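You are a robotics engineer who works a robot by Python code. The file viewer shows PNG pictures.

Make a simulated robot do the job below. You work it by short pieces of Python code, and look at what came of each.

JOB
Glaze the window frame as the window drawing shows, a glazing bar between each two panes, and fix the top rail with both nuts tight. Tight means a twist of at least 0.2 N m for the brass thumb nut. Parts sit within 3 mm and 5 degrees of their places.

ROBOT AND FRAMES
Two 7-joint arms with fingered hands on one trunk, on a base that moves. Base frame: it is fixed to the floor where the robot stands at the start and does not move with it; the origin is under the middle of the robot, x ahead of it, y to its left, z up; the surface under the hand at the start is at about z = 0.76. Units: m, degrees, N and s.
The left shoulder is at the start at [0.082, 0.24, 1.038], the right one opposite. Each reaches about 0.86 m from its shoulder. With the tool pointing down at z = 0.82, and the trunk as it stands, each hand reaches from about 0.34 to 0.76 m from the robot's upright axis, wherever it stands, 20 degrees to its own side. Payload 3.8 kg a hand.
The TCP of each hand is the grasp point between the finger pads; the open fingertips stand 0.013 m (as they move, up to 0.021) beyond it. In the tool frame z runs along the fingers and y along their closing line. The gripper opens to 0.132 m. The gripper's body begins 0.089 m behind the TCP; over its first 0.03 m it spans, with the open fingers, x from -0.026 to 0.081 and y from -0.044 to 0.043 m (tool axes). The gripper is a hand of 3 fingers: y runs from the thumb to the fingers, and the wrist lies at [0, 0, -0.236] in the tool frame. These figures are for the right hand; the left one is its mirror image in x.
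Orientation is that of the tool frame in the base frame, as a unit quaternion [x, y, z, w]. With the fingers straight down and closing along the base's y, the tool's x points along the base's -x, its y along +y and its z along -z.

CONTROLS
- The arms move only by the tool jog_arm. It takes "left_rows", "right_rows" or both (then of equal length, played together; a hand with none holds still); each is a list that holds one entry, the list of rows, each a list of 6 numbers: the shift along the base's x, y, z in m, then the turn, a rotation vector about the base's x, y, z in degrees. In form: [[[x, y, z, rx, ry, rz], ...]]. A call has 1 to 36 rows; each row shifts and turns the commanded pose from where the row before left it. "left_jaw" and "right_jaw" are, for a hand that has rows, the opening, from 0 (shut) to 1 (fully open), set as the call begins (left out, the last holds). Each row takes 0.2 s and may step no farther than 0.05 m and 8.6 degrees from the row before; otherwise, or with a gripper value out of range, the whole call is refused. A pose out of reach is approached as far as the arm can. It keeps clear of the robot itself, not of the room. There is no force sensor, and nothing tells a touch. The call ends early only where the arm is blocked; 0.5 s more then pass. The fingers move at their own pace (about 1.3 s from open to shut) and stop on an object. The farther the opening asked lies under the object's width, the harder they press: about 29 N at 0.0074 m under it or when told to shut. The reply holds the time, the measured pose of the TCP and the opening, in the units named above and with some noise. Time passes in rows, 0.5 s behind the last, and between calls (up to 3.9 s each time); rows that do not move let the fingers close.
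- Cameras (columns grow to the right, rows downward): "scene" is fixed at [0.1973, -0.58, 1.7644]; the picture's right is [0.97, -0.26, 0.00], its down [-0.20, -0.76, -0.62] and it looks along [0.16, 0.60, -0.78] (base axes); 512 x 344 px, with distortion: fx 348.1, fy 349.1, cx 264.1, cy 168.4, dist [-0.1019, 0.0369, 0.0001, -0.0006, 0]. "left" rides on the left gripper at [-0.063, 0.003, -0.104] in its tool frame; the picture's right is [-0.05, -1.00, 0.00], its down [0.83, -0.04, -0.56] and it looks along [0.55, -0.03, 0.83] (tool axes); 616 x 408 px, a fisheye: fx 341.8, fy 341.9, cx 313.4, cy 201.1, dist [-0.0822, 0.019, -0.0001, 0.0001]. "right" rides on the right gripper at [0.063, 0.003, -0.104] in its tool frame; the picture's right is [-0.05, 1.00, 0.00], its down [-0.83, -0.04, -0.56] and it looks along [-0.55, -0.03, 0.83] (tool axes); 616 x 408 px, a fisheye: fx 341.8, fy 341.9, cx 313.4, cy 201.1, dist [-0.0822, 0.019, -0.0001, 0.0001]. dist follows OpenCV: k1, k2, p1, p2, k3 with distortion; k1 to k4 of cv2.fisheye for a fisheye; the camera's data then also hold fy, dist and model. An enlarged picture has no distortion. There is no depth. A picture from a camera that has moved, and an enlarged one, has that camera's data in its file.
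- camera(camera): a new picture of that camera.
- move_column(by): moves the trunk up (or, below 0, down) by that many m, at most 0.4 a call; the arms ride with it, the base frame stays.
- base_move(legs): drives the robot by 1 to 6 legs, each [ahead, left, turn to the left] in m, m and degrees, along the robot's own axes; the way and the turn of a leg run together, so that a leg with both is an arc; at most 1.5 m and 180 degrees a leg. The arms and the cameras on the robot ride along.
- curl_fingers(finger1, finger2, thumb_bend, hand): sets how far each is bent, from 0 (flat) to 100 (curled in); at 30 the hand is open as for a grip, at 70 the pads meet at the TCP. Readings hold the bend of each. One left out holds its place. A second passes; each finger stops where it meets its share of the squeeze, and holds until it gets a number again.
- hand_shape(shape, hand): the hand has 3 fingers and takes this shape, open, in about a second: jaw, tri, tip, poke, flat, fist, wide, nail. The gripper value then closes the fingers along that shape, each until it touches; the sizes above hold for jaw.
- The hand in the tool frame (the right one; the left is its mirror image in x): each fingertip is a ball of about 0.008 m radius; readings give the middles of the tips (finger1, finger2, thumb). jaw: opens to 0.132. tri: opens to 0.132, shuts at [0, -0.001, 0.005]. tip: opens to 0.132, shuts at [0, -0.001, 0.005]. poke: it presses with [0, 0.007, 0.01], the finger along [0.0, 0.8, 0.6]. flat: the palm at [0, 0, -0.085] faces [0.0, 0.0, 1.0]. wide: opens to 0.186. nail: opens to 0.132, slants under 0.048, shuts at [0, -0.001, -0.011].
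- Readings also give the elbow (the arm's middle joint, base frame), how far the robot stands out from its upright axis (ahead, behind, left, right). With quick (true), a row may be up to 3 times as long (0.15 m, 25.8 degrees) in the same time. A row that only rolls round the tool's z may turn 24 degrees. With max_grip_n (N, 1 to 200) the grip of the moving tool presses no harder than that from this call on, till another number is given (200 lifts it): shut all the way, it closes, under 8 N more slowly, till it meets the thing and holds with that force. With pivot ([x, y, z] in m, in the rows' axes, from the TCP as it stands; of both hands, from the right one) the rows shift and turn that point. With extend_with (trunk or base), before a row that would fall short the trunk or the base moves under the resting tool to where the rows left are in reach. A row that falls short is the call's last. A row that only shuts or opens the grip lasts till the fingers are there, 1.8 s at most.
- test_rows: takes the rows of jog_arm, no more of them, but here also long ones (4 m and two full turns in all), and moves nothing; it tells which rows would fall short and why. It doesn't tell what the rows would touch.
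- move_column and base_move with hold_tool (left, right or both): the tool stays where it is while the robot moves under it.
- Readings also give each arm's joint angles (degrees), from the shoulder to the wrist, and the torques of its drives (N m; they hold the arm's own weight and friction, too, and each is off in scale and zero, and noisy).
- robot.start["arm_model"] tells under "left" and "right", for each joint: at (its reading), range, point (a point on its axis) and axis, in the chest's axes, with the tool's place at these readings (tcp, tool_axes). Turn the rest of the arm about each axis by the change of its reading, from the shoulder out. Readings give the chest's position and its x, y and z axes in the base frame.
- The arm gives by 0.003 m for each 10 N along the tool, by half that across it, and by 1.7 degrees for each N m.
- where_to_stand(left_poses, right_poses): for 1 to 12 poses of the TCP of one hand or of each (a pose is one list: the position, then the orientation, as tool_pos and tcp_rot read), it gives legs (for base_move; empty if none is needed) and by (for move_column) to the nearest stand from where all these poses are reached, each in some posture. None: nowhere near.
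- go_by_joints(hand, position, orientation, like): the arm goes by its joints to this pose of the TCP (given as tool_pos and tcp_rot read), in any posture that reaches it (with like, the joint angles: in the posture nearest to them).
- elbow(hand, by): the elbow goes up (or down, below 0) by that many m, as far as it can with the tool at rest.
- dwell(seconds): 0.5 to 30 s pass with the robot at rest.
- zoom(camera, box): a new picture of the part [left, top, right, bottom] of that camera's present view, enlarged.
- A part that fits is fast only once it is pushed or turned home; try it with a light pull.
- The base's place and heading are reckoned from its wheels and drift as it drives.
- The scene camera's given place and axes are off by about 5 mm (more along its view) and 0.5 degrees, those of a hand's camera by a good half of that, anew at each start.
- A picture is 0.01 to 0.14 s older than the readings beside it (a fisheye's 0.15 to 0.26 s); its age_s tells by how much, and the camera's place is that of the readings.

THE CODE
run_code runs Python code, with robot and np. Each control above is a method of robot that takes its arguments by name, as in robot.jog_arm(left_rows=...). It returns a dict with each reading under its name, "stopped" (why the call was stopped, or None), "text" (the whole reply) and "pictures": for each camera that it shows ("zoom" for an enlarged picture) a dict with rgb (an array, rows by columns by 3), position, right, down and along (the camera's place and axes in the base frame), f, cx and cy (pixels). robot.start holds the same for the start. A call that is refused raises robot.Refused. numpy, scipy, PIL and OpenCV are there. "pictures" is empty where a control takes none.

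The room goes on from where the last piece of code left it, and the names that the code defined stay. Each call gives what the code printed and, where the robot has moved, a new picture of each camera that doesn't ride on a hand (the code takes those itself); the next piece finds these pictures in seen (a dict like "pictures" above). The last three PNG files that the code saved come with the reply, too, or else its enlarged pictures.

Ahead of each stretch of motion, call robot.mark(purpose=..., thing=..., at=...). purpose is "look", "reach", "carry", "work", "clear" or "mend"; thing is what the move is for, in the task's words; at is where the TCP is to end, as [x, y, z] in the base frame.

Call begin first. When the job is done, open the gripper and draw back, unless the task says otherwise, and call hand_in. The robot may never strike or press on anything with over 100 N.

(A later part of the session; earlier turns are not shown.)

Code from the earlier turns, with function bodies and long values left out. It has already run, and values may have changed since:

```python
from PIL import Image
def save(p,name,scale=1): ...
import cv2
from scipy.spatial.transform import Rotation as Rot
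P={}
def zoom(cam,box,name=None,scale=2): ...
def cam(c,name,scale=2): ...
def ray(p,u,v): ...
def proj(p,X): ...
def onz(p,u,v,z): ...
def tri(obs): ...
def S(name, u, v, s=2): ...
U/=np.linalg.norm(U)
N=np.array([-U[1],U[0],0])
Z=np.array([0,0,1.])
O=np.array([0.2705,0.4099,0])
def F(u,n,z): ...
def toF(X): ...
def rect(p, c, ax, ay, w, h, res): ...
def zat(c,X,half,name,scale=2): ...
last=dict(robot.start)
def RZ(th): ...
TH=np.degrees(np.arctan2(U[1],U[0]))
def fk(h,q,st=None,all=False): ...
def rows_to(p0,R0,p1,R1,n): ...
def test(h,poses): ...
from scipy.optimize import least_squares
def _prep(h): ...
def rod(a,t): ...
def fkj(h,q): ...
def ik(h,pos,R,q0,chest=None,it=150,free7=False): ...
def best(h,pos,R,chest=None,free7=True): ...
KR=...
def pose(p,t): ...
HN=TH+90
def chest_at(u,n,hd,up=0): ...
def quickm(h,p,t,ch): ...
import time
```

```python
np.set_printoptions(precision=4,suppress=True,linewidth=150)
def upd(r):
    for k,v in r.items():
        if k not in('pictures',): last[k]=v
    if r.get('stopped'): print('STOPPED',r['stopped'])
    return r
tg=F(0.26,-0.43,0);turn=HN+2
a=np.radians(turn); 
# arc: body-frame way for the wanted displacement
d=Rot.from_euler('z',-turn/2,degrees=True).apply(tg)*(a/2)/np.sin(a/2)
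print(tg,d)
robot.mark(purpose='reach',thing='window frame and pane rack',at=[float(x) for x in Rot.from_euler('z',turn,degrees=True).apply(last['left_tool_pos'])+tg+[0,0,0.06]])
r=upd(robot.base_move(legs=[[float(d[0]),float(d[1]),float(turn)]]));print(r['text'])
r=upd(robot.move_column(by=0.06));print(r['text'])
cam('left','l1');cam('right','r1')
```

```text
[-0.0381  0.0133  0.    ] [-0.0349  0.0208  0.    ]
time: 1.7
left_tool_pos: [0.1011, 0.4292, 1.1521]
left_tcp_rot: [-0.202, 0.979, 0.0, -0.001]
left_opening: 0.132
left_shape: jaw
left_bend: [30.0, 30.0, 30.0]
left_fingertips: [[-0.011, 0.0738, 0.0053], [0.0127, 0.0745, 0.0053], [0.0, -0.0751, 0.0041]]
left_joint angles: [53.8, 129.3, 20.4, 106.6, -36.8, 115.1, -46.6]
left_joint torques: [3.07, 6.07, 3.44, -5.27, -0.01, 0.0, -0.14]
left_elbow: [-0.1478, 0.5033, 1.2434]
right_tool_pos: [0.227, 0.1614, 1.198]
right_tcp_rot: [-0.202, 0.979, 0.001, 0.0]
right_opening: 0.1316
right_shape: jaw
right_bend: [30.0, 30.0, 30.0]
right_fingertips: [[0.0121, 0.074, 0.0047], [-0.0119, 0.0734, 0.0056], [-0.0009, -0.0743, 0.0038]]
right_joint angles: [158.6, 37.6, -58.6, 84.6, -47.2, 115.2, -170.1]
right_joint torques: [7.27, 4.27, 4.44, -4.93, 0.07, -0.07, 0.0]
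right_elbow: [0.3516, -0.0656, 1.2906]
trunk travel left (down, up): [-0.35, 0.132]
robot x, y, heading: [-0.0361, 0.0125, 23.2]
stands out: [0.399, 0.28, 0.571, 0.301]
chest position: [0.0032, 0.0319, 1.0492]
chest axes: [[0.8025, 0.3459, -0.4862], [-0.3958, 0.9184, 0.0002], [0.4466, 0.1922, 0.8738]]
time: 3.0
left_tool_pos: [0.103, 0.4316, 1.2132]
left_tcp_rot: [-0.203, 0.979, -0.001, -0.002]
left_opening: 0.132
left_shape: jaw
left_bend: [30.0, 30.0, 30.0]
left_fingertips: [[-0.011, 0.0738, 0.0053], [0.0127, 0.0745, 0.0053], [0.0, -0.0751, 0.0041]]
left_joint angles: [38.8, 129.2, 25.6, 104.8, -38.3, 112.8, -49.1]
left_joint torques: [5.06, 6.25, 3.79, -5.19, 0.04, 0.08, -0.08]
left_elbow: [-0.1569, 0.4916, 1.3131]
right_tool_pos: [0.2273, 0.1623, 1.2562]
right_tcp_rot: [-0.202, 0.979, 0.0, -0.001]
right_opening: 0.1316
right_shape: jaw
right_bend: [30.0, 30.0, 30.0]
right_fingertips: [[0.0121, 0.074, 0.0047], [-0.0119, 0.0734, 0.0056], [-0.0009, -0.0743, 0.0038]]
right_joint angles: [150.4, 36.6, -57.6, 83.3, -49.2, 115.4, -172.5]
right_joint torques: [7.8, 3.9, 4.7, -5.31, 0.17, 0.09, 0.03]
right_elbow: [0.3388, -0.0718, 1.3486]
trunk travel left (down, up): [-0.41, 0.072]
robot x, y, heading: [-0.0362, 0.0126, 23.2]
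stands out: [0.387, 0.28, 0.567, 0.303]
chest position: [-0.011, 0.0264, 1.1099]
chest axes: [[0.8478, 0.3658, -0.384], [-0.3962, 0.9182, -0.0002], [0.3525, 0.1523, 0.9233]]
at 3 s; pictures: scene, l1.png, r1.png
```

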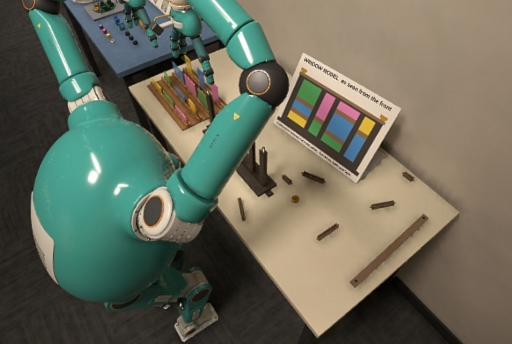

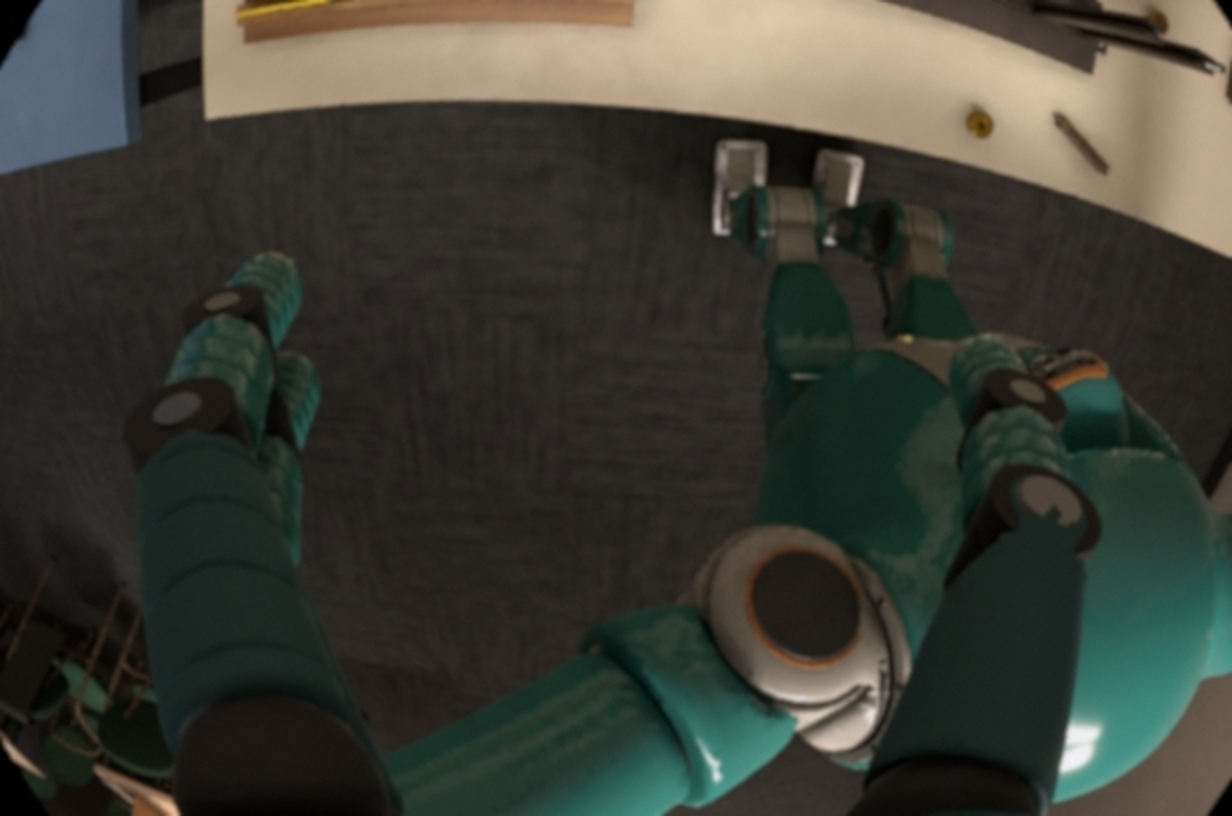

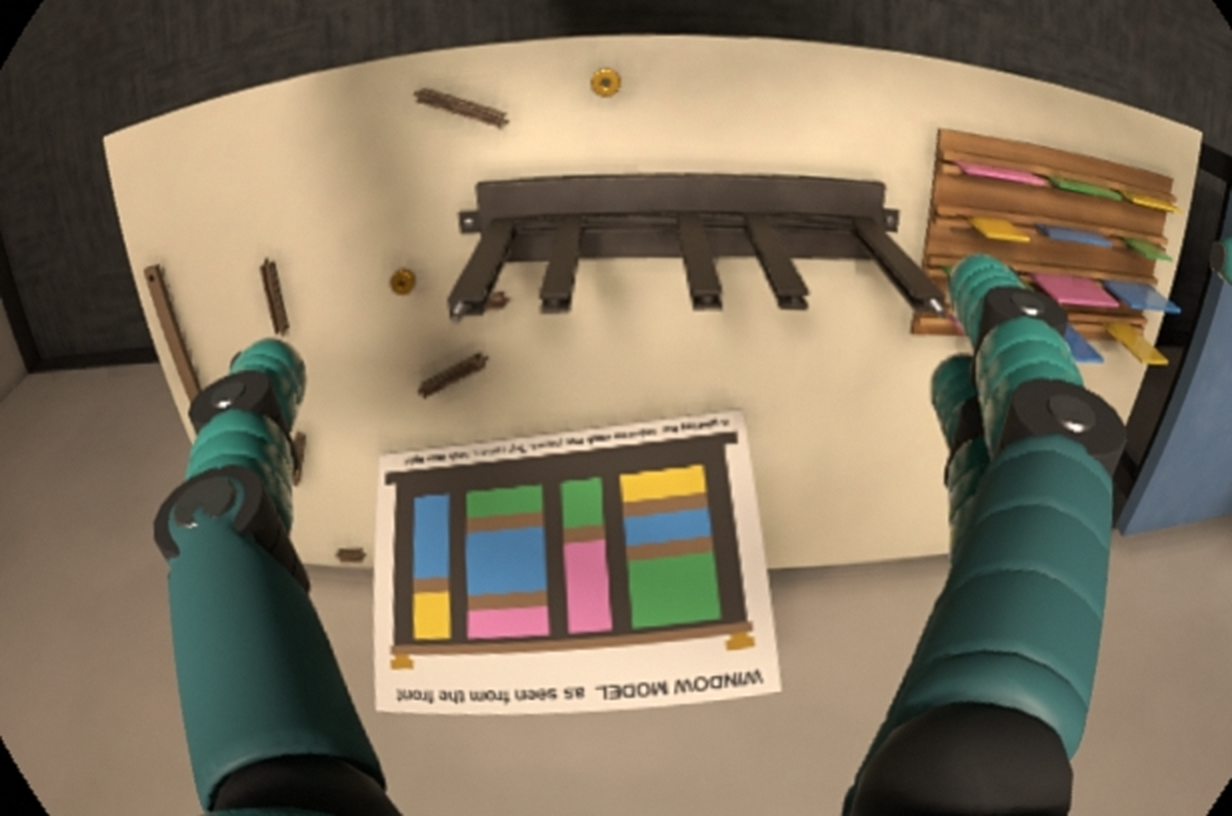

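```python
from scipy.ndimage import map_coordinates, gaussian_filter
HE={'left':np.zeros(6),'right':np.zeros(6)}   # camera mount correction: shift (m) and turn (rad) in camera axes
def cor(p,he=None):
    if p.get('cam') not in HE: return p
    he=HE[p['cam']] if he is None else he
    C=np.array([p['right'],p['down'],p['along']]).T
    u_,_,vt=np.linalg.svd(C);C=u_@vt
    C2=C@Rot.from_rotvec(he[3:]).as_matrix()
    q=dict(p);q['position']=np.array(p['position'])+C@he[:3];q['right'],q['down'],q['along']=C2.T;q['cam']=None
    return q
def tag(p,c):
    p['cam']=c
    if c in HE: p['tool']=(np.array(last[c+'_tool_pos']),Rot.from_quat(last[c+'_tcp_rot']))
    return p
def shot(c,X,half,name=None,scale=1.5):
    raw=robot.camera(camera=c)['pictures'][c]
    u,v=proj(raw,X);H,W=raw['rgb'].shape[:2]
    u=np.clip(u,half,W-half);v=np.clip(v,half,H-half)
    p=tag(robot.zoom(camera=c,box=[float(u-half),float(v-half),float(u+half),float(v+half)])['pictures']['zoom'],c)
    if name: P[name]=p
    return p
def box(x0,x1,y0,y1,z0,z1): return np.array([[x0,y0,z0],[x1,y1,z1]],float)
def bedges(b):
    E=[]
    for ax in range(3):
        o=[a for a in range(3) if a!=ax]
        for i in (0,1):
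            for j in (0,1):
                a=np.zeros(3);a[o[0]]=b[i,o[0]];a[o[1]]=b[j,o[1]];c=a.copy();a[ax]=b[0,ax];c[ax]=b[1,ax];E.append((a,c))
    return E
def hit(boxes,o,D):
    t=np.full(len(D),np.inf)
    with np.errstate(divide='ignore',invalid='ignore'):
        for b in boxes:
            t0=(b[0]-o)/D;t1=(b[1]-o)/D
            tn=np.minimum(t0,t1).max(1);tf=np.maximum(t0,t1).min(1)
            t=np.where((tn<=tf)&(tn>0),np.minimum(t,tn),t)
    return t
def samples(boxes,step):
    X=[];T=[];I=[]
    for bi,b in enumerate(boxes):
        for ei,(a,c) in enumerate(bedges(b)):
            L=np.linalg.norm(c-a);n=max(2,int(L/step))
            for s in (np.arange(n)+0.5)/n: X.append(a+(c-a)*s);T.append((c-a)/L);I.append((bi,ei,s))
    return np.array(X),np.array(T),np.array(I)
def visible(p,boxes,T,step=0.002,sil=True):
    # T=(R matrix,t): object to base
    R,t=T;X,D,I=samples(boxes,step);o=R.T@(p['position']-t)
    V=X-o;m=np.cross(V,D);m/=np.linalg.norm(m,axis=1)[:,None]+1e-12
    vis=hit(boxes,o,V)>1-2e-4/np.linalg.norm(V,axis=1)
    ha=np.isfinite(hit(boxes,o,V+m*1.5e-4));hb=np.isfinite(hit(boxes,o,V-m*1.5e-4))
    s=ha!=hb;out=np.where(ha[:,None],-m,m)
    k=vis&s if sil else vis
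    k&=((X@R.T+t-p['position'])@p['along'])>0.02
    return X[k],out[k],I[k],D[k]
def find(p,boxes,T,rad,test,step=0.002):
    X,out,I,D=visible(p,boxes,T,step);R,t=T
    if len(X)==0: return X,I,np.zeros((0,2)),np.zeros((0,2))
    W=X@R.T+t;uv=proj(p,W).reshape(-1,2);tg=proj(p,W+1e-4*D@R.T).reshape(-1,2)-uv;tg/=np.linalg.norm(tg,axis=1)[:,None]
    nn=np.c_[-tg[:,1],tg[:,0]];dd=proj(p,W+1e-4*out@R.T).reshape(-1,2)-uv;nn*=np.sign((nn*dd).sum(1))[:,None]
    H,Wd=p['rgb'].shape[:2];im=gaussian_filter(p['rgb'].astype(float),(0.8,0.8,0))
    s=np.arange(-rad-4,rad+4.01,0.5);pts=uv[:,None]+s[None,:,None]*nn[:,None]
    ok=(pts.min((1,2))>1)&(pts[...,0].max(1)<Wd-2)&(pts[...,1].max(1)<H-2)
    pr=np.stack([map_coordinates(im[...,c],[pts[...,1],pts[...,0]],order=1) for c in range(3)],-1)
    res=[];keep=[]
    for i in np.where(ok)[0]:
        g=np.linalg.norm(pr[i,2:]-pr[i,:-2],axis=1);best=None
        for j in range(7,len(g)-7):
            if g[j]>=g[j-1] and g[j]>g[j+1] and g[j]>5 and test(pr[i,j+1-7],pr[i,j+1+7]):
                sc=g[j]/(1+(s[j+1]/rad)**2)
                if best is None or sc>best[0]: best=(sc,s[j+1]+0.5*0.5*(g[j-1]-g[j+1])/(g[j-1]-2*g[j]+g[j+1]))
        if best: keep.append(i);res.append(uv[i]+best[1]*nn[i])
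    keep=np.array(keep,int)
    return X[keep],I[keep],np.array(res).reshape(-1,2),nn[keep]
def istable(c): return c[0]>115 and c[0]>=c[1]>=c[2] and c[1]>0.78*c[0] and 0.5*c[0]<c[2]
def t_frame(a,b): return a.max()<115 and a[0]>=a[1]-2 and istable(b) and b.sum()>1.5*a.sum()
def draw(p,items,name=None,scale=1.5,pts=None):
    p=cor(p);im=cv2.resize(p['rgb'],None,fx=scale,fy=scale,interpolation=cv2.INTER_CUBIC)
    for boxes,T,col in items:
        X,_,_,_=visible(p,boxes,T,0.0012,sil=False)
        if len(X)==0: continue
        for u,v in (proj(p,X@T[0].T+T[1]).reshape(-1,2)+0.5)*scale-0.5:
            if abs(u)<5000 and abs(v)<5000: cv2.circle(im,(int(round(u)),int(round(v))),1,col,-1)
    if pts is not None:
        for u,v in (proj(p,pts).reshape(-1,2)+0.5)*scale-0.5: cv2.drawMarker(im,(int(round(u)),int(round(v))),(255,0,255),cv2.MARKER_CROSS,14,1)
    if name: Image.fromarray(im).save(name+'.png')
    return im
def frame_boxes(d=None):
    w,nw,th,pw,ho,b0,b1,bw,bz=d if d is not None else FD
    c=[0.0055,0.0055+w,0.0055+w+nw,0.0055+2*w+nw,0.0055+2*w+2*nw];B=[]
    for i,x in enumerate(c):
        x0=x-pw-(ho if i==0 else 0);x1=x+pw+(ho if i==4 else 0)
        B+=[box(x0,x1,-th,-0.0035,bz,0),box(x0,x1,0.0035,th,bz,0),box(x0 if i==0 else x-0.003,x1 if i==4 else x+0.003,-0.0035,0.0035,bz,0)]
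    B.append(box(c[0]-b0,c[4]+b0,-bw,bw,bz-b1,bz))
    return B
FD=np.array([0.102,0.060,0.007,0.010,0.004,0.028,0.013,0.039,-0.178])
def Tz(x,y,z,yaw): return Rot.from_euler('z',yaw,degrees=True).as_matrix(),np.array([x,y,z])
FP=np.array([0.2705,0.4099,0.9488,TH])
def fit(pics,boxes,mk,x0,test,rads=(14,6,3),prior=None,step=0.002,quiet=False):
    x=np.array(x0,float);pics=[cor(p) for p in pics]
    for rad in rads:
        obs=[(p,)+find(p,boxes,mk(x),rad,test,step) for p in pics];obs=[o for o in obs if len(o[1])]
        def f(x):
            R,t=mk(x);r=[((proj(p,X@R.T+t).reshape(-1,2)-uv)*nn).sum(1) for p,X,I,uv,nn in obs]
            if prior is not None: r.append((x-x0)/prior)
            return np.concatenate(r)
        s=least_squares(f,x,loss='soft_l1' if rad>4 else 'cauchy',f_scale=0.7,x_scale='jac');x=s.x
    if not quiet: print('n',[len(o[1]) for o in obs],'med px',round(float(np.median(np.abs(s.fun))),2))
    return x
V1=[shot('right',F(u,0,z),42) for u,z in [(0.0,0.88),(0.135,0.88),(0.30,0.88)]]
x=fit(V1,frame_boxes(),lambda x:Tz(*x),FP,t_frame,rads=(25,10,4));print(x,x-FP)
Image.fromarray(np.hstack([draw(p,[(frame_boxes(),Tz(*x),(0,255,0))],scale=1) for p in V1])).save('o.png')
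```

```text
n [176, 279, 297] med px 0.53
[  0.2675   0.4139   0.9511 -68.4718] [-0.003   0.004   0.0023  0.5741]
at 3 s; pictures: o.png
```

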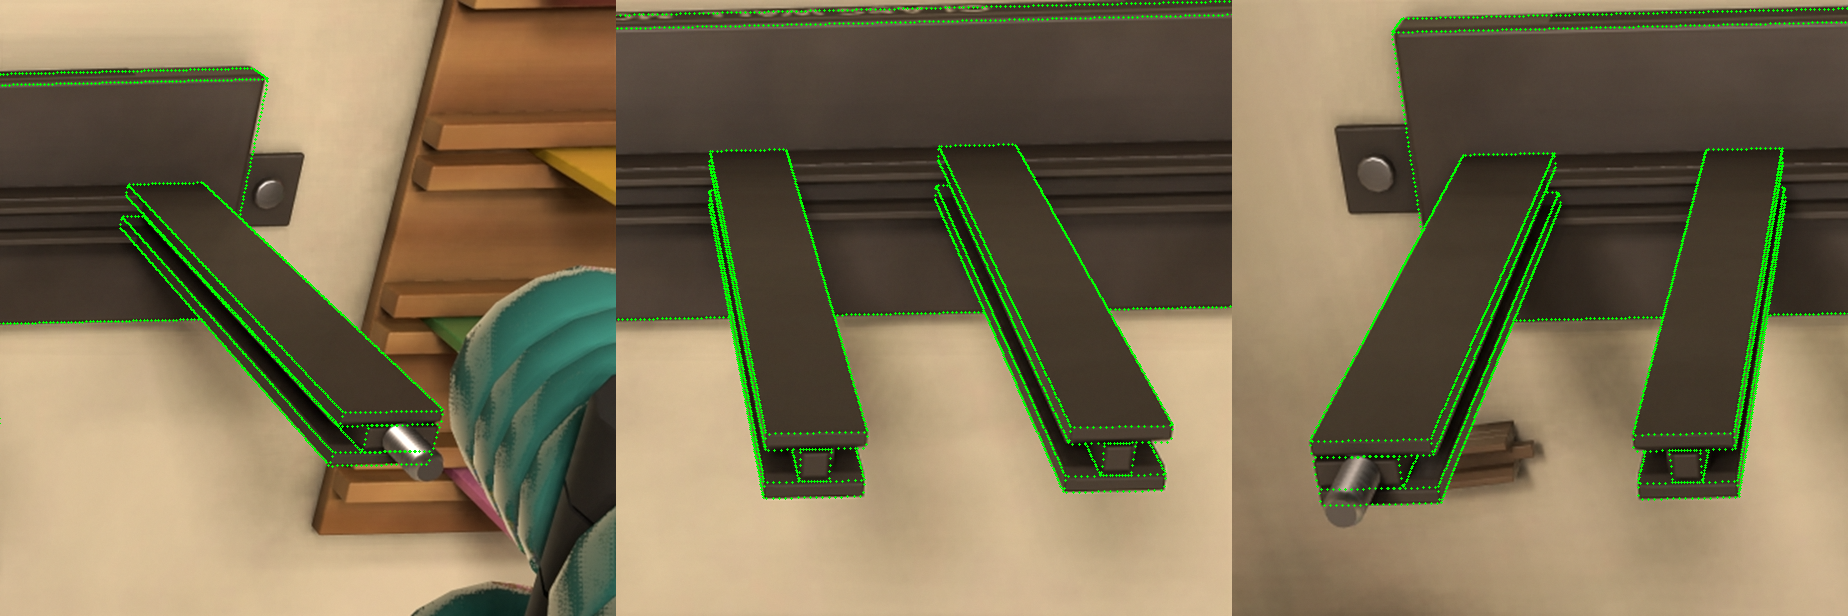

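```python
for k in ['b1','b2','e2','e3','a1','a2','b3','f1','f2','f3','g2','j2']: P[k]['cam']='right'
for k in ['c1','c2','e1','d3','c3','g1']: P[k]['cam']='left'
FPs={0:FP.copy(),1:x.copy()}
VIEWS=[(0,P[k]) for k in ['b1','b2','e2','e3','c1','c2','e1']]+[(1,p) for p in V1]
def ptsI(boxes,I):
    E=np.array([[np.array(e) for e in bedges(b)] for b in boxes]);e=E[I[:,0].astype(int),I[:,1].astype(int)]
    return e[:,0]+(e[:,1]-e[:,0])*I[:,2:3]
def bundle(rads=(6,3),he=False,dims=True):
    global FD
    st=sorted(FPs)
    FD0=np.array([0.102,0.060,0.007,0.010,0.004,0.028,0.013,0.039,-0.178])
    for rad in rads:
        obs=[]
        for s,p in VIEWS:
            X,I,uv,nn=find(cor(p),frame_boxes(),Tz(*FPs[s]),rad,t_frame,0.003)
            if len(X): obs.append((s,p,I,uv,nn))
        # one noise term for each tool reading
        keys=sorted({(p['cam'],tuple(np.round(p['position'],4))) for s,p,*_ in obs})
        x0=np.r_[FD,FPs[st[0]][2],np.concatenate([FPs[s][[0,1,3]] for s in st]),HE['left'],HE['right'],np.zeros(6*len(keys))]
        ns=10+3*len(st)
        def un(x): return x[:9],{s:np.array([x[10+3*i],x[11+3*i],x[9],x[12+3*i]]) for i,s in enumerate(st)},{'left':x[ns:ns+6],'right':x[ns+6:ns+12]},x[ns+12:].reshape(-1,6)
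        def f(x):
            d,fp,h,nz=un(x);B=frame_boxes(d);r=[]
            for s,p,I,uv,nn in obs:
                R,t=Tz(*fp[s]);k=keys.index((p['cam'],tuple(np.round(p['position'],4))))
                e=((proj(cor(p,h[p['cam']]+nz[k]),ptsI(B,I)@R.T+t).reshape(-1,2)-uv)*nn).sum(1)
                r.append(np.sign(e)*np.sqrt(np.log1p((e/0.7)**2))*0.5)
            sg=np.r_[[0.002]*3,[0.004]*3]*(1 if he else 1e-3)
            return np.concatenate(r+[(d-FD0)/(0.003 if dims else 1e-6),h['left']/sg,h['right']/sg,(nz/np.r_[[0.0004]*3,[0.0015]*3]).ravel()])
        s=least_squares(f,x0,x_scale='jac',max_nfev=25);d,fp,h,nz=un(s.x)
        FD=d;FPs.update(fp);HE.update(h)
    print('FD',FD*1000,'\nFP',FPs,'\nHE',{k:np.r_[v[:3]*1000,np.degrees(v[3:])] for k,v in HE.items()},'\nnoise',np.round(np.c_[nz[:,:3]*1000,np.degrees(nz[:,3:])],2))
t0=time.time();bundle(he=True);print(time.time()-t0)
```

```text
FD [ 102.5216   60.2523    6.9448   10.0304    3.9595   27.8624   11.7284   39.9949 -180.2185] 
FP {0: array([  0.2702,   0.4113,   0.9493, -68.9732]), 1: array([  0.2675,   0.4155,   0.9493, -68.4863])} 
HE {'left': array([ 0.4379, -0.2667,  0.1412, -0.0137, -0.1641, -0.2061]), 'right': array([ 0.4467,  0.023 , -0.3122,  0.0244, -0.0008,  0.0717])} 
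noise [[ 0.02 -0.01  0.01 -0.   -0.02 -0.03]
 [ 0.   -0.01  0.01  0.01 -0.   -0.  ]
 [ 0.02  0.01 -0.03 -0.01  0.    0.01]]
14.156598329544067
at 3 s; pictures: none, as the robot has not moved
```

```python
O0,U0,N0=O.copy(),U.copy(),N.copy()
def setstand(s):
    global O,U,N,TH,ZT,STAND
    fp=FPs[s];TH=fp[3];ZT=fp[2];O=np.array([fp[0],fp[1],0]);U=np.array([np.cos(np.radians(TH)),np.sin(np.radians(TH)),0]);N=np.array([-U[1],U[0],0]);STAND=s
def from0(X):
    R0,t0=Tz(*FPs[0]);R1,t1=Tz(*FPs[STAND]);return R1@R0.T@(np.array(X)-t0)+t1
setstand(1)
def pane_boxes(w,h): return [box(-w/2,w/2,-0.002,0.002,-h,0)]
PANES={'yelS':(-0.372,-0.0705,0.8035,0.092,0.04),'greenS':(-0.254,-0.0705,0.8035,0.092,0.04),'pinkS':(-0.1375,-0.0705,0.8035,0.092,0.04),
'yelN':(-0.138,-0.0153,0.8235,0.05,0.06),'blueS':(-0.254,-0.0153,0.8035,0.092,0.04),'greenN':(-0.372,-0.0153,0.8235,0.05,0.06),
'greenW':(-0.138,0.04,0.840,0.092,0.077),'pinkW':(-0.254,0.04,0.840,0.092,0.077),'blueW':(-0.372,0.04,0.840,0.092,0.077),
'pinkN':(-0.139,0.095,0.863,0.05,0.1),'blueN':(-0.254,0.095,0.863,0.05,0.1),'yelT':(-0.372,0.095,0.863,0.05,0.1)}
PF={k:toF(from0(O0+v[0]*U0+v[1]*N0+v[2]*Z)) for k,v in PANES.items()}
def paneT(k): return Tz(*F(*PF[k]),TH)
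p=shot('right',F(-0.25,-0.0,0.81),62,'k1')
draw(p,[(pane_boxes(*PANES[k][3:]),paneT(k),(255,255,255)) for k in PANES],'o',2)
```

```text
at 3 s; pictures: o.png
```

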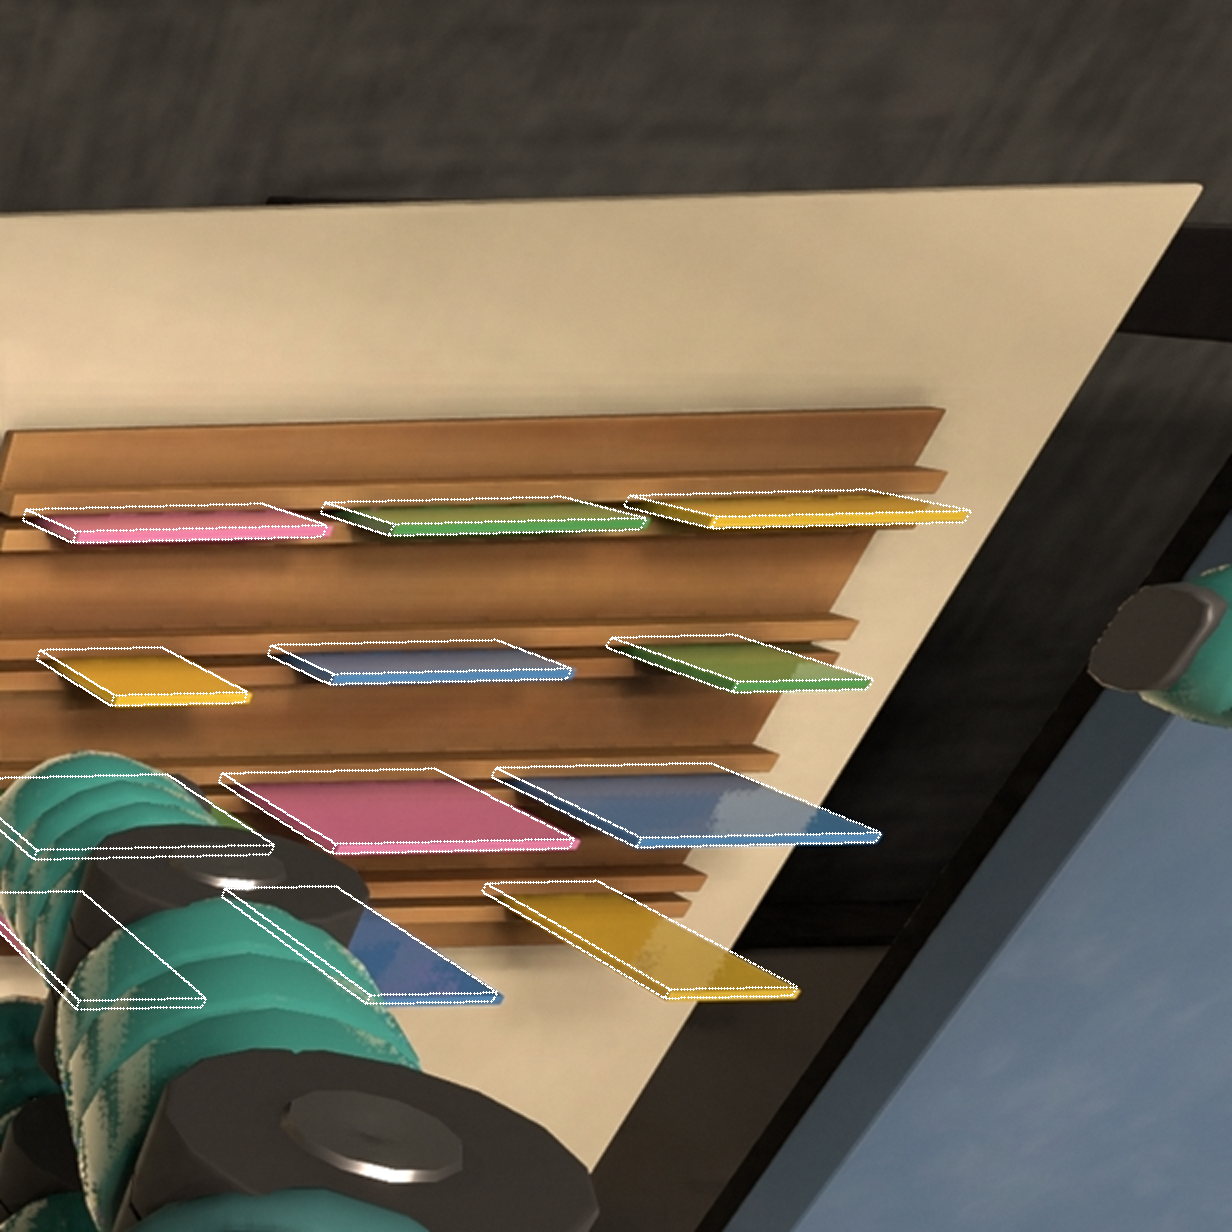

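```python
for k in PF:
    if PANES[k][0]>-0.3: PF[k][0]-=0.0012
BD=np.array([0.0066,0.0085,0.0025,0.002,0.006,0.0])
def bar_boxes(L,d=None):
    hw,hh,wh,tw,tl,dl=BD if d is None else d;a=L/2+dl-tl
    return [box(-a,a,-hw,-0.0042,-hh,hh),box(-a,a,0.0042,hw,-hh,hh),box(-a,a,-0.0042,0.0042,-wh,wh),box(-a-tl,a+tl,-tw,tw,-wh,wh)]
def t_bar(a,b): return a[0]>a[1]>a[2] and a[1]<0.85*a[0] and b.sum()>1.25*a.sum() and b[0]>=b[1]>=b[2] and b[1]>0.8*b[0]
BARS0={'A':[0.2946,0.0267,0.7665,87.1],'B':[0.5396,-0.1279,0.7665,19.8],'C':[0.7565,-0.0844,0.7665,-3.8],'F':[0.9031,-0.0004,0.7665,116.3]}
a,b=onz(*S('g2',355,910),0.769),onz(*S('g2',815,475),0.769);BARS0['D']=[*((a+b)/2)[:2],0.7665,np.degrees(np.arctan2(*(b-a)[[1,0]]))]
a,b=onz(*S('c2',583,190),0.769),onz(*S('c2',753,104),0.769);BARS0['E']=[*((a+b)/2)[:2],0.7665,np.degrees(np.arctan2(*(b-a)[[1,0]]))]
BL={'A':0.092,'B':0.092,'C':0.092,'D':0.092,'E':0.05,'F':0.05}
BARS={k:np.r_[from0(v[:3]),v[3]+FPs[1][3]-FPs[0][3]] for k,v in BARS0.items()}
ims=[];BV={}
for k in 'ABDE':
    p=shot('right',BARS[k][:3],25);BV[k]=p
    x=fit([p],bar_boxes(BL[k]),lambda x:Tz(*x),BARS[k],t_bar,prior=np.array([.01,.01,.0002,5]),step=0.001);print(k,x,x-BARS[k]);BARS[k]=x
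    ims.append(draw(p,[(bar_boxes(BL[k]),Tz(*x),(0,255,0))],scale=1))
Image.fromarray(np.vstack([np.hstack(ims[:2]),np.hstack(ims[2:])])).save('o.png')
```

```text
n [200] med px 0.24
A [ 0.2957  0.032   0.7665 87.4239] [ 0.0006  0.0009  0.     -0.163 ]
n [180] med px 1.11
B [ 0.5483 -0.1255  0.7573 21.8189] [ 0.0069 -0.0041 -0.0092  1.5319]
n [224] med px 1.22
D [  0.5835   0.0934   0.7473 136.9981] [ 0.0143 -0.0002 -0.0192 -0.3924]
n [47] med px 0.65
E [  0.4779   0.1091   0.7665 -60.7569] [0.0007 0.0022 0.     3.2593]
at 3 s; pictures: o.png
```

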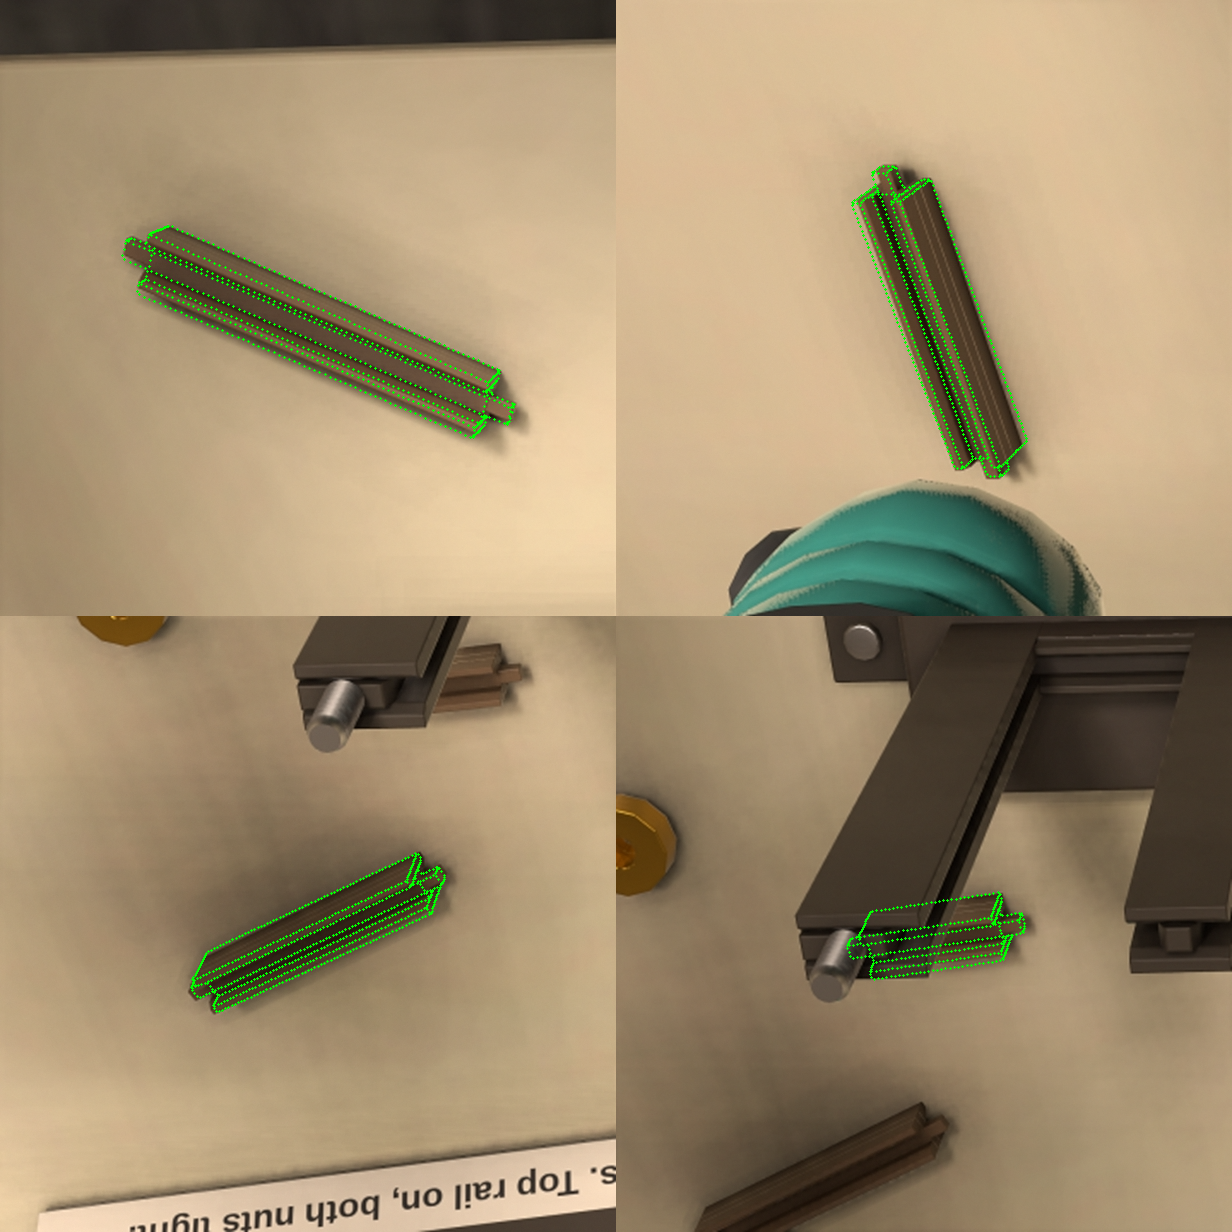

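```python
def to0(T):
    R0,t0=Tz(*FPs[0]);R1,t1=Tz(*FPs[STAND]);M=R0@R1.T;return M@T[0],M@(T[1]-t1)+t0
BARS={k:np.r_[from0(v[:3]),v[3]+FPs[1][3]-FPs[0][3]] for k,v in BARS0.items()}
vw=[('A',0,P['f1']),('A',0,P['g1']),('A',1,BV['A']),('B',0,P['b3']),('B',1,BV['B']),('C',0,P['f2']),('D',0,P['g2']),('D',1,BV['D']),('E',0,P['c2']),('E',0,P['g2']),('E',1,BV['E']),('F',0,P['j2'])]
ks=list('ABCDEF');ZB=0.7665
for rad in (14,7,3):
    obs=[]
    for k,s,p in vw:
        T=Tz(*BARS[k]);T=to0(T) if s==0 else T;p=cor(p);o=find(p,bar_boxes(BL[k]),T,rad,t_bar,0.001)
        if len(o[0]): obs.append((k,s,p,*o[1:]))
    def f(x):
        r=[]
        for k,s,p,I,uv,nn in obs:
            b=x[7+3*ks.index(k):][:3];T=Tz(b[0],b[1],x[6],b[2]);R,t=to0(T) if s==0 else T
            r.append(((proj(p,ptsI(bar_boxes(BL[k],x[:6]),I)@R.T+t).reshape(-1,2)-uv)*nn).sum(1))
        return np.concatenate(r)
    s=least_squares(f,np.r_[BD,ZB,np.concatenate([BARS[k][[0,1,3]] for k in ks])],loss='soft_l1',f_scale=0.7,x_scale='jac');x=s.x
    BD=x[:6];ZB=x[6]
    for i,k in enumerate(ks): BARS[k]=np.array([x[7+3*i],x[8+3*i],ZB,x[9+3*i]])
print(BD*1000,ZB,np.median(abs(s.fun)));print({k:(v,toF(v[:3])) for k,v in BARS.items()})
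```

```text
[7.1011 6.2411 1.5965 2.4227 5.9497 0.5012] 0.7637123049782173 0.6297830853725382
{'A': (array([ 0.2964,  0.0317,  0.7637, 87.4533]), array([ 0.3677, -0.1139,  0.7637])), 'B': (array([ 0.5449, -0.1225,  0.7637, 20.4369]), array([0.6022, 0.0608, 0.7637])), 'C': (array([ 0.7622, -0.0761,  0.7637, -3.488 ]), array([0.6388, 0.28  , 0.7637])), 'F': (array([  0.9096,   0.0087,   0.7637, 118.5635]), array([0.614 , 0.4482, 0.7637])), 'D': (array([  0.5723,   0.0945,   0.7637, 137.8748]), array([0.4104, 0.1658, 0.7637])), 'E': (array([  0.4786,   0.1089,   0.7637, -63.9445]), array([0.3626, 0.0839, 0.7637]))}
at 3 s; pictures: none, as the robot has not moved
```

```python
ZTAB=0.7575
def Rof(q): return Rot.from_rotvec(np.radians([q[4],q[5],0]))*RZ(q[3])
def meas(h,near=None):
    R=Rot.from_quat(last[h+'_tcp_rot']);zt=-R.as_matrix()[:,2];ax=np.cross(Z,zt);s=np.linalg.norm(ax)
    tv=ax/s*np.arcsin(s) if s>1e-9 else np.zeros(3)
    M=(Rot.from_rotvec(-tv)*R).as_matrix();th=np.degrees(np.arctan2(-M[1,0],-M[0,0]))
    near=CMD[h][3] if near is None else near;th=near+(th-near+180)%360-180
    return np.r_[last[h+'_tool_pos'],th,np.degrees(tv[:2])]
CMD={h:meas(h,23) for h in('left','right')}
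def W(p,th,tilt=(0,0)): return np.r_[np.array(p,float),th,tilt[0],tilt[1]]
def curve(q0,wps,rnd=0.03):
    Q=[np.array(q0,float)]+[np.array(w,float) for w in wps];pts=[Q[0]]
    for i in range(1,len(Q)-1):
        a,b,c=Q[i-1],Q[i],Q[i+1];la=np.linalg.norm((b-a)[:3])+1e-9;lc=np.linalg.norm((c-b)[:3])+1e-9
        rr=rnd[i-1] if np.ndim(rnd) else rnd
        s=b+(a-b)*min(0.5,rr/la);e=b+(c-b)*min(0.5,rr/lc)
        for t in np.linspace(0,1,12): pts.append((1-t)**2*s+2*t*(1-t)*b+t*t*e)
    pts.append(Q[-1]);return np.array(pts)
def plen(C,v,w):
    d=np.diff(C,axis=0);return np.r_[0,np.cumsum(np.maximum(np.linalg.norm(d[:,:3],axis=1)/v,np.linalg.norm(d[:,3:],axis=1)/w)+1e-9)]
def ease(n,ramp):
    sp=np.minimum(1,np.minimum(np.arange(1,n+1),np.arange(n,0,-1))/(ramp+1.));return np.r_[0,np.cumsum(sp)]
def mkrows(Q):
    return [[*map(float,b[:3]-a[:3]),*map(float,np.degrees((Rof(b)*Rof(a).inv()).as_rotvec()))] for a,b in zip(Q[:-1],Q[1:])]
def plan(left=None,right=None,v=0.045,w=8.3,rnd=0.03,ramp=1,hold=0,nmin=1):
    Cs={h:curve(CMD[h],x,rnd[h] if isinstance(rnd,dict) else rnd) for h,x in(('left',left),('right',right)) if x is not None}
    Ls={h:plen(C,v[h] if isinstance(v,dict) else v,w) for h,C in Cs.items()};need=max(L[-1] for L in Ls.values());n=nmin
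    while ease(n,ramp)[-1]<need-1e-6: n+=1
    e=ease(n,ramp);e=np.r_[e/e[-1],[1]*hold]
    return {h:np.stack([np.interp(e*Ls[h][-1],Ls[h],Cs[h][:,j]) for j in range(6)],1) for h in Cs}
def check(Qs):
    r=robot.test_rows(**{h+'_rows':[mkrows(Q[:37])] for h,Q in Qs.items()})
    return ' | '.join(l for l in r['text'].split('\n') if 'fingertips' not in l)
def report(hs=('left','right')):
    for h in hs:
        m=meas(h);print(h,'F',np.round(toF(m[:3])*1000,1),'err mm/deg',np.round((m-CMD[h])*[1e3,1e3,1e3,1,1,1],1),'open',last[h+'_opening'],'q',np.round(last[h+'_joint angles']).astype(int),'elb',np.round(toF(last[h+'_elbow']),2))
def run(Qs,lj=None,rj=None,grip=None,quiet=False,test=True):
    n=len(next(iter(Qs.values())))-1
    for i in range(0,n,36):
        Qi={h:Q[i:i+37] for h,Q in Qs.items()}
        if test:
            c=check(Qi)
            if 'fall short: row' in c: print('NOT RUN:',c);return None
        kw={h+'_rows':[mkrows(Q)] for h,Q in Qi.items()}
        if lj is not None: kw['left_jaw']=float(min(1,lj/0.132))
        if rj is not None: kw['right_jaw']=float(min(1,rj/0.132))
        if grip is not None: kw['max_grip_n']=grip
        r=upd(robot.jog_arm(**kw))
        for h,Q in Qi.items(): CMD[h]=Q[-1].copy()
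        if r['stopped']:
            print(r['text']);break
    if not quiet: report(Qs.keys())
    return r
def go(left=None,right=None,lj=None,rj=None,grip=None,quiet=False,**k): return run(plan(left,right,**k),lj,rj,grip,quiet)
def mark(pu,th,at): robot.mark(purpose=pu,thing=th,at=[round(float(x),4) for x in at[:3]])
THL=TH+180;THR=TH-180
a=W(F(*PF['yelS'])+[0,0,0.05],THL);b=W(BARS['B'][:3]+[0,0,0.06],BARS['B'][3]-180)
Qs=plan([W(a[:3]+[0,0,0.08],THL),a],[W(b[:3]+[0,0,0.1],b[3]),b],rnd=0.08);print(len(Qs['left']),check(Qs))
```

```text
26 every row is in reach
at 3 s; pictures: scene
```

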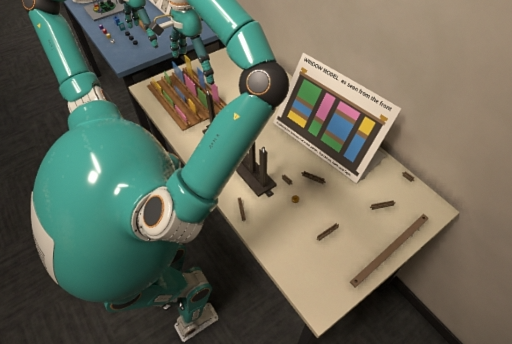

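```python
mark('reach','short yellow pane and a long glazing bar',a)
r=run(Qs,lj=0.022,rj=0.028);print(r['text'])
cam('left','l2',1.5);cam('right','r2',1.5)
```

```text
left F [-370.6  -72.4  853.5] err mm/deg [-2.  -0.9  0.  -0.2  0.3  0.2] open 0.0206 q [ 46 113 -51  86 -65  65 -12] elb [-0.29 -0.34  1.21]
right F [601.1  57.6 826.4] err mm/deg [-3.4 -0.1  2.7  0.1 -0.3 -0.1] open 0.0275 q [ 109   87 -102  105  -82   66  -48] elb [ 0.76 -0.17  1.18]
time: 8.5
left_tool_pos: [0.0642, 0.7337, 0.8535]
left_tcp_rot: [0.826, -0.564, -0.003, -0.001]
left_opening: 0.0206
left_shape: jaw
left_bend: [64.0, 64.0, 64.0]
left_fingertips: [[-0.0123, 0.0191, 0.0048], [0.0122, 0.0193, 0.0047], [-0.0001, -0.0198, 0.0038]]
left_joint angles: [45.5, 112.8, -51.1, 86.3, -65.1, 65.1, -12.0]
left_joint torques: [5.88, 10.94, 4.82, -2.95, -0.04, -0.14, -0.09]
left_elbow: [-0.15, 0.5588, 1.2062]
right_tool_pos: [0.5415, -0.1226, 0.8264]
right_tcp_rot: [0.984, 0.178, 0.0, 0.003]
right_opening: 0.0275
right_shape: jaw
right_bend: [62.0, 62.0, 61.0]
right_fingertips: [[0.0116, 0.022, 0.005], [-0.012, 0.022, 0.0051], [-0.0002, -0.0231, 0.0042]]
right_joint angles: [109.2, 86.7, -102.2, 105.3, -82.2, 65.9, -48.3]
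right_joint torques: [7.72, 3.29, 6.18, -2.64, 0.13, 0.11, 0.0]
right_elbow: [0.3874, -0.3495, 1.1801]
left joints allow a turn about the tool's z of: [160.0, -180.0]
right joints allow a turn about the tool's z of: [220.0, -120.0]
trunk travel left (down, up): [-0.41, 0.072]
robot x, y, heading: [-0.0363, 0.0126, 23.2]
stands out: [0.567, 0.28, 0.707, 0.58]
chest position: [-0.011, 0.025, 1.1105]
chest axes: [[0.847, 0.3655, -0.3859], [-0.3962, 0.9182, 0.0], [0.3543, 0.1529, 0.9225]]
at 8 s; pictures: scene, l2.png, r2.png
```

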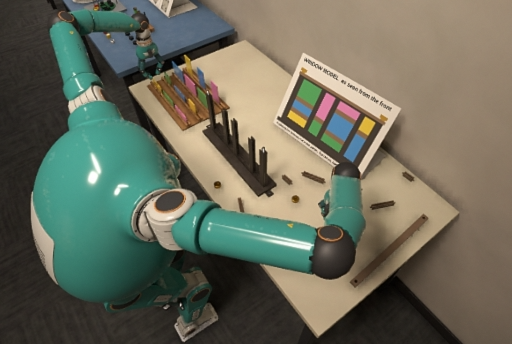

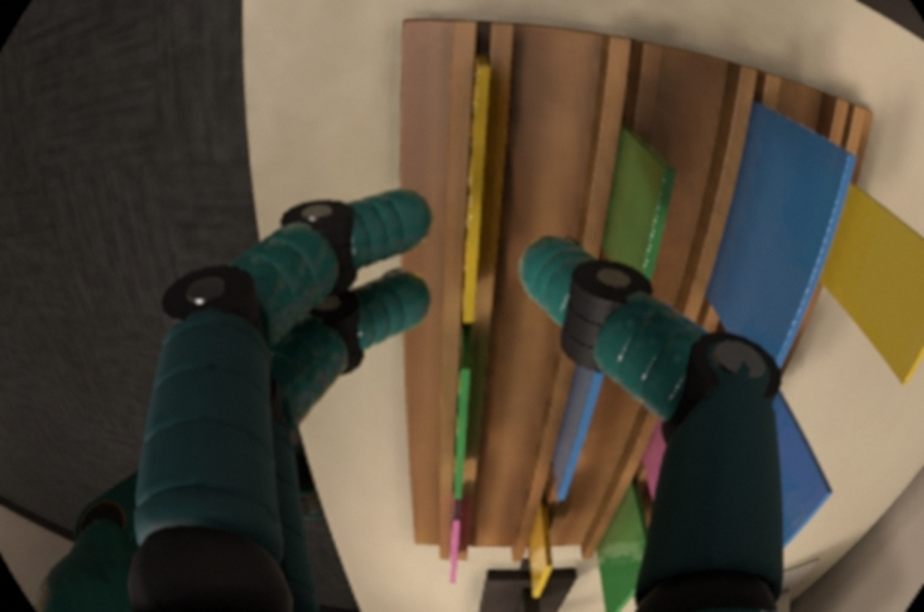

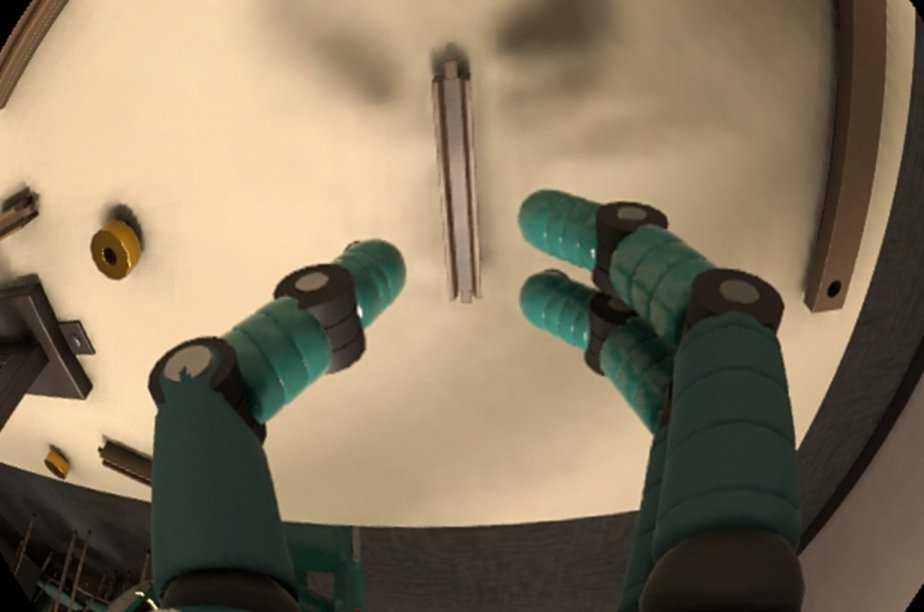

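```python
def toolray(p,h,u,v):
    o,d=ray(p,u,v);R=Rot.from_quat(last[h+'_tcp_rot']).inv();return R.apply(o-np.array(last[h+'_tool_pos'])),R.apply(d)
def onx(nm,h,u,v,x,s=1.5):
    o,d=toolray(S(nm,u,v,s)[0],h,*S(nm,u,v,s)[1:]);return (o+d*(x-o[0])/d[0])*1000
for x in (0.009,0.011,0.013):
    print(x,'thumb R',onx('r2','right',312,283,x),onx('r2','right',187,360,x),'finger R',onx('r2','right',630,213,x+0.012),onx('r2','right',737,290,x+0.012))
    print(x,'thumb L',onx('l2','left',613,277,-x),onx('l2','left',738,357,-x),'finger L',onx('l2','left',316,211,-x-0.012),onx('l2','left',207,291,-x-0.012))
def tool2base(h,X): return Rot.from_quat(last[h+'_tcp_rot']).apply(X)+last[h+'_tool_pos']
p=shot('right',tool2base('right',[0,0,0]),150,'r2z');a=draw(p,[],pts=tool2base('right',last['right_fingertips']))
p=shot('scene',last['left_tool_pos'],30,'s2');b=draw(p,[],scale=1.5)
p=shot('scene',last['right_tool_pos'],30,'s3');c=draw(p,[],scale=1.5)
Image.fromarray(a).save('o.png');Image.fromarray(np.hstack([b,c])).save('o2.png')
```

```text
0.009 thumb R [  9.     -32.4666 -12.853 ] [  9.     -52.9895 -38.9153] finger R [ 21.      35.6228 -10.2743] [ 21.      46.6775 -40.5785]
0.009 thumb L [ -9.     -31.8033 -10.3955] [ -9.     -52.1338 -37.8033] finger L [-21.      32.6548  -9.1552] [-21.      43.7122 -41.0598]
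0.011 thumb R [ 11.     -31.0849 -16.2119] [ 11.     -50.8502 -41.3121] finger R [ 23.      34.1688 -14.7111] [ 23.      44.6992 -43.5783]
0.011 thumb L [-11.     -30.5445 -13.8517] [-11.     -50.1268 -40.2509] finger L [-23.      31.2261 -13.6493] [-23.      41.7613 -44.0471]
0.013 thumb R [ 13.     -29.7033 -19.5707] [ 13.     -48.711  -43.7089] finger R [ 25.      32.7148 -19.1479] [ 25.      42.721  -46.5781]
0.013 thumb L [-13.     -29.2857 -17.3078] [-13.     -48.1198 -42.6984] finger L [-25.      29.7974 -18.1433] [-25.      39.8104 -47.0344]
at 8 s; pictures: o.png, o2.png
```

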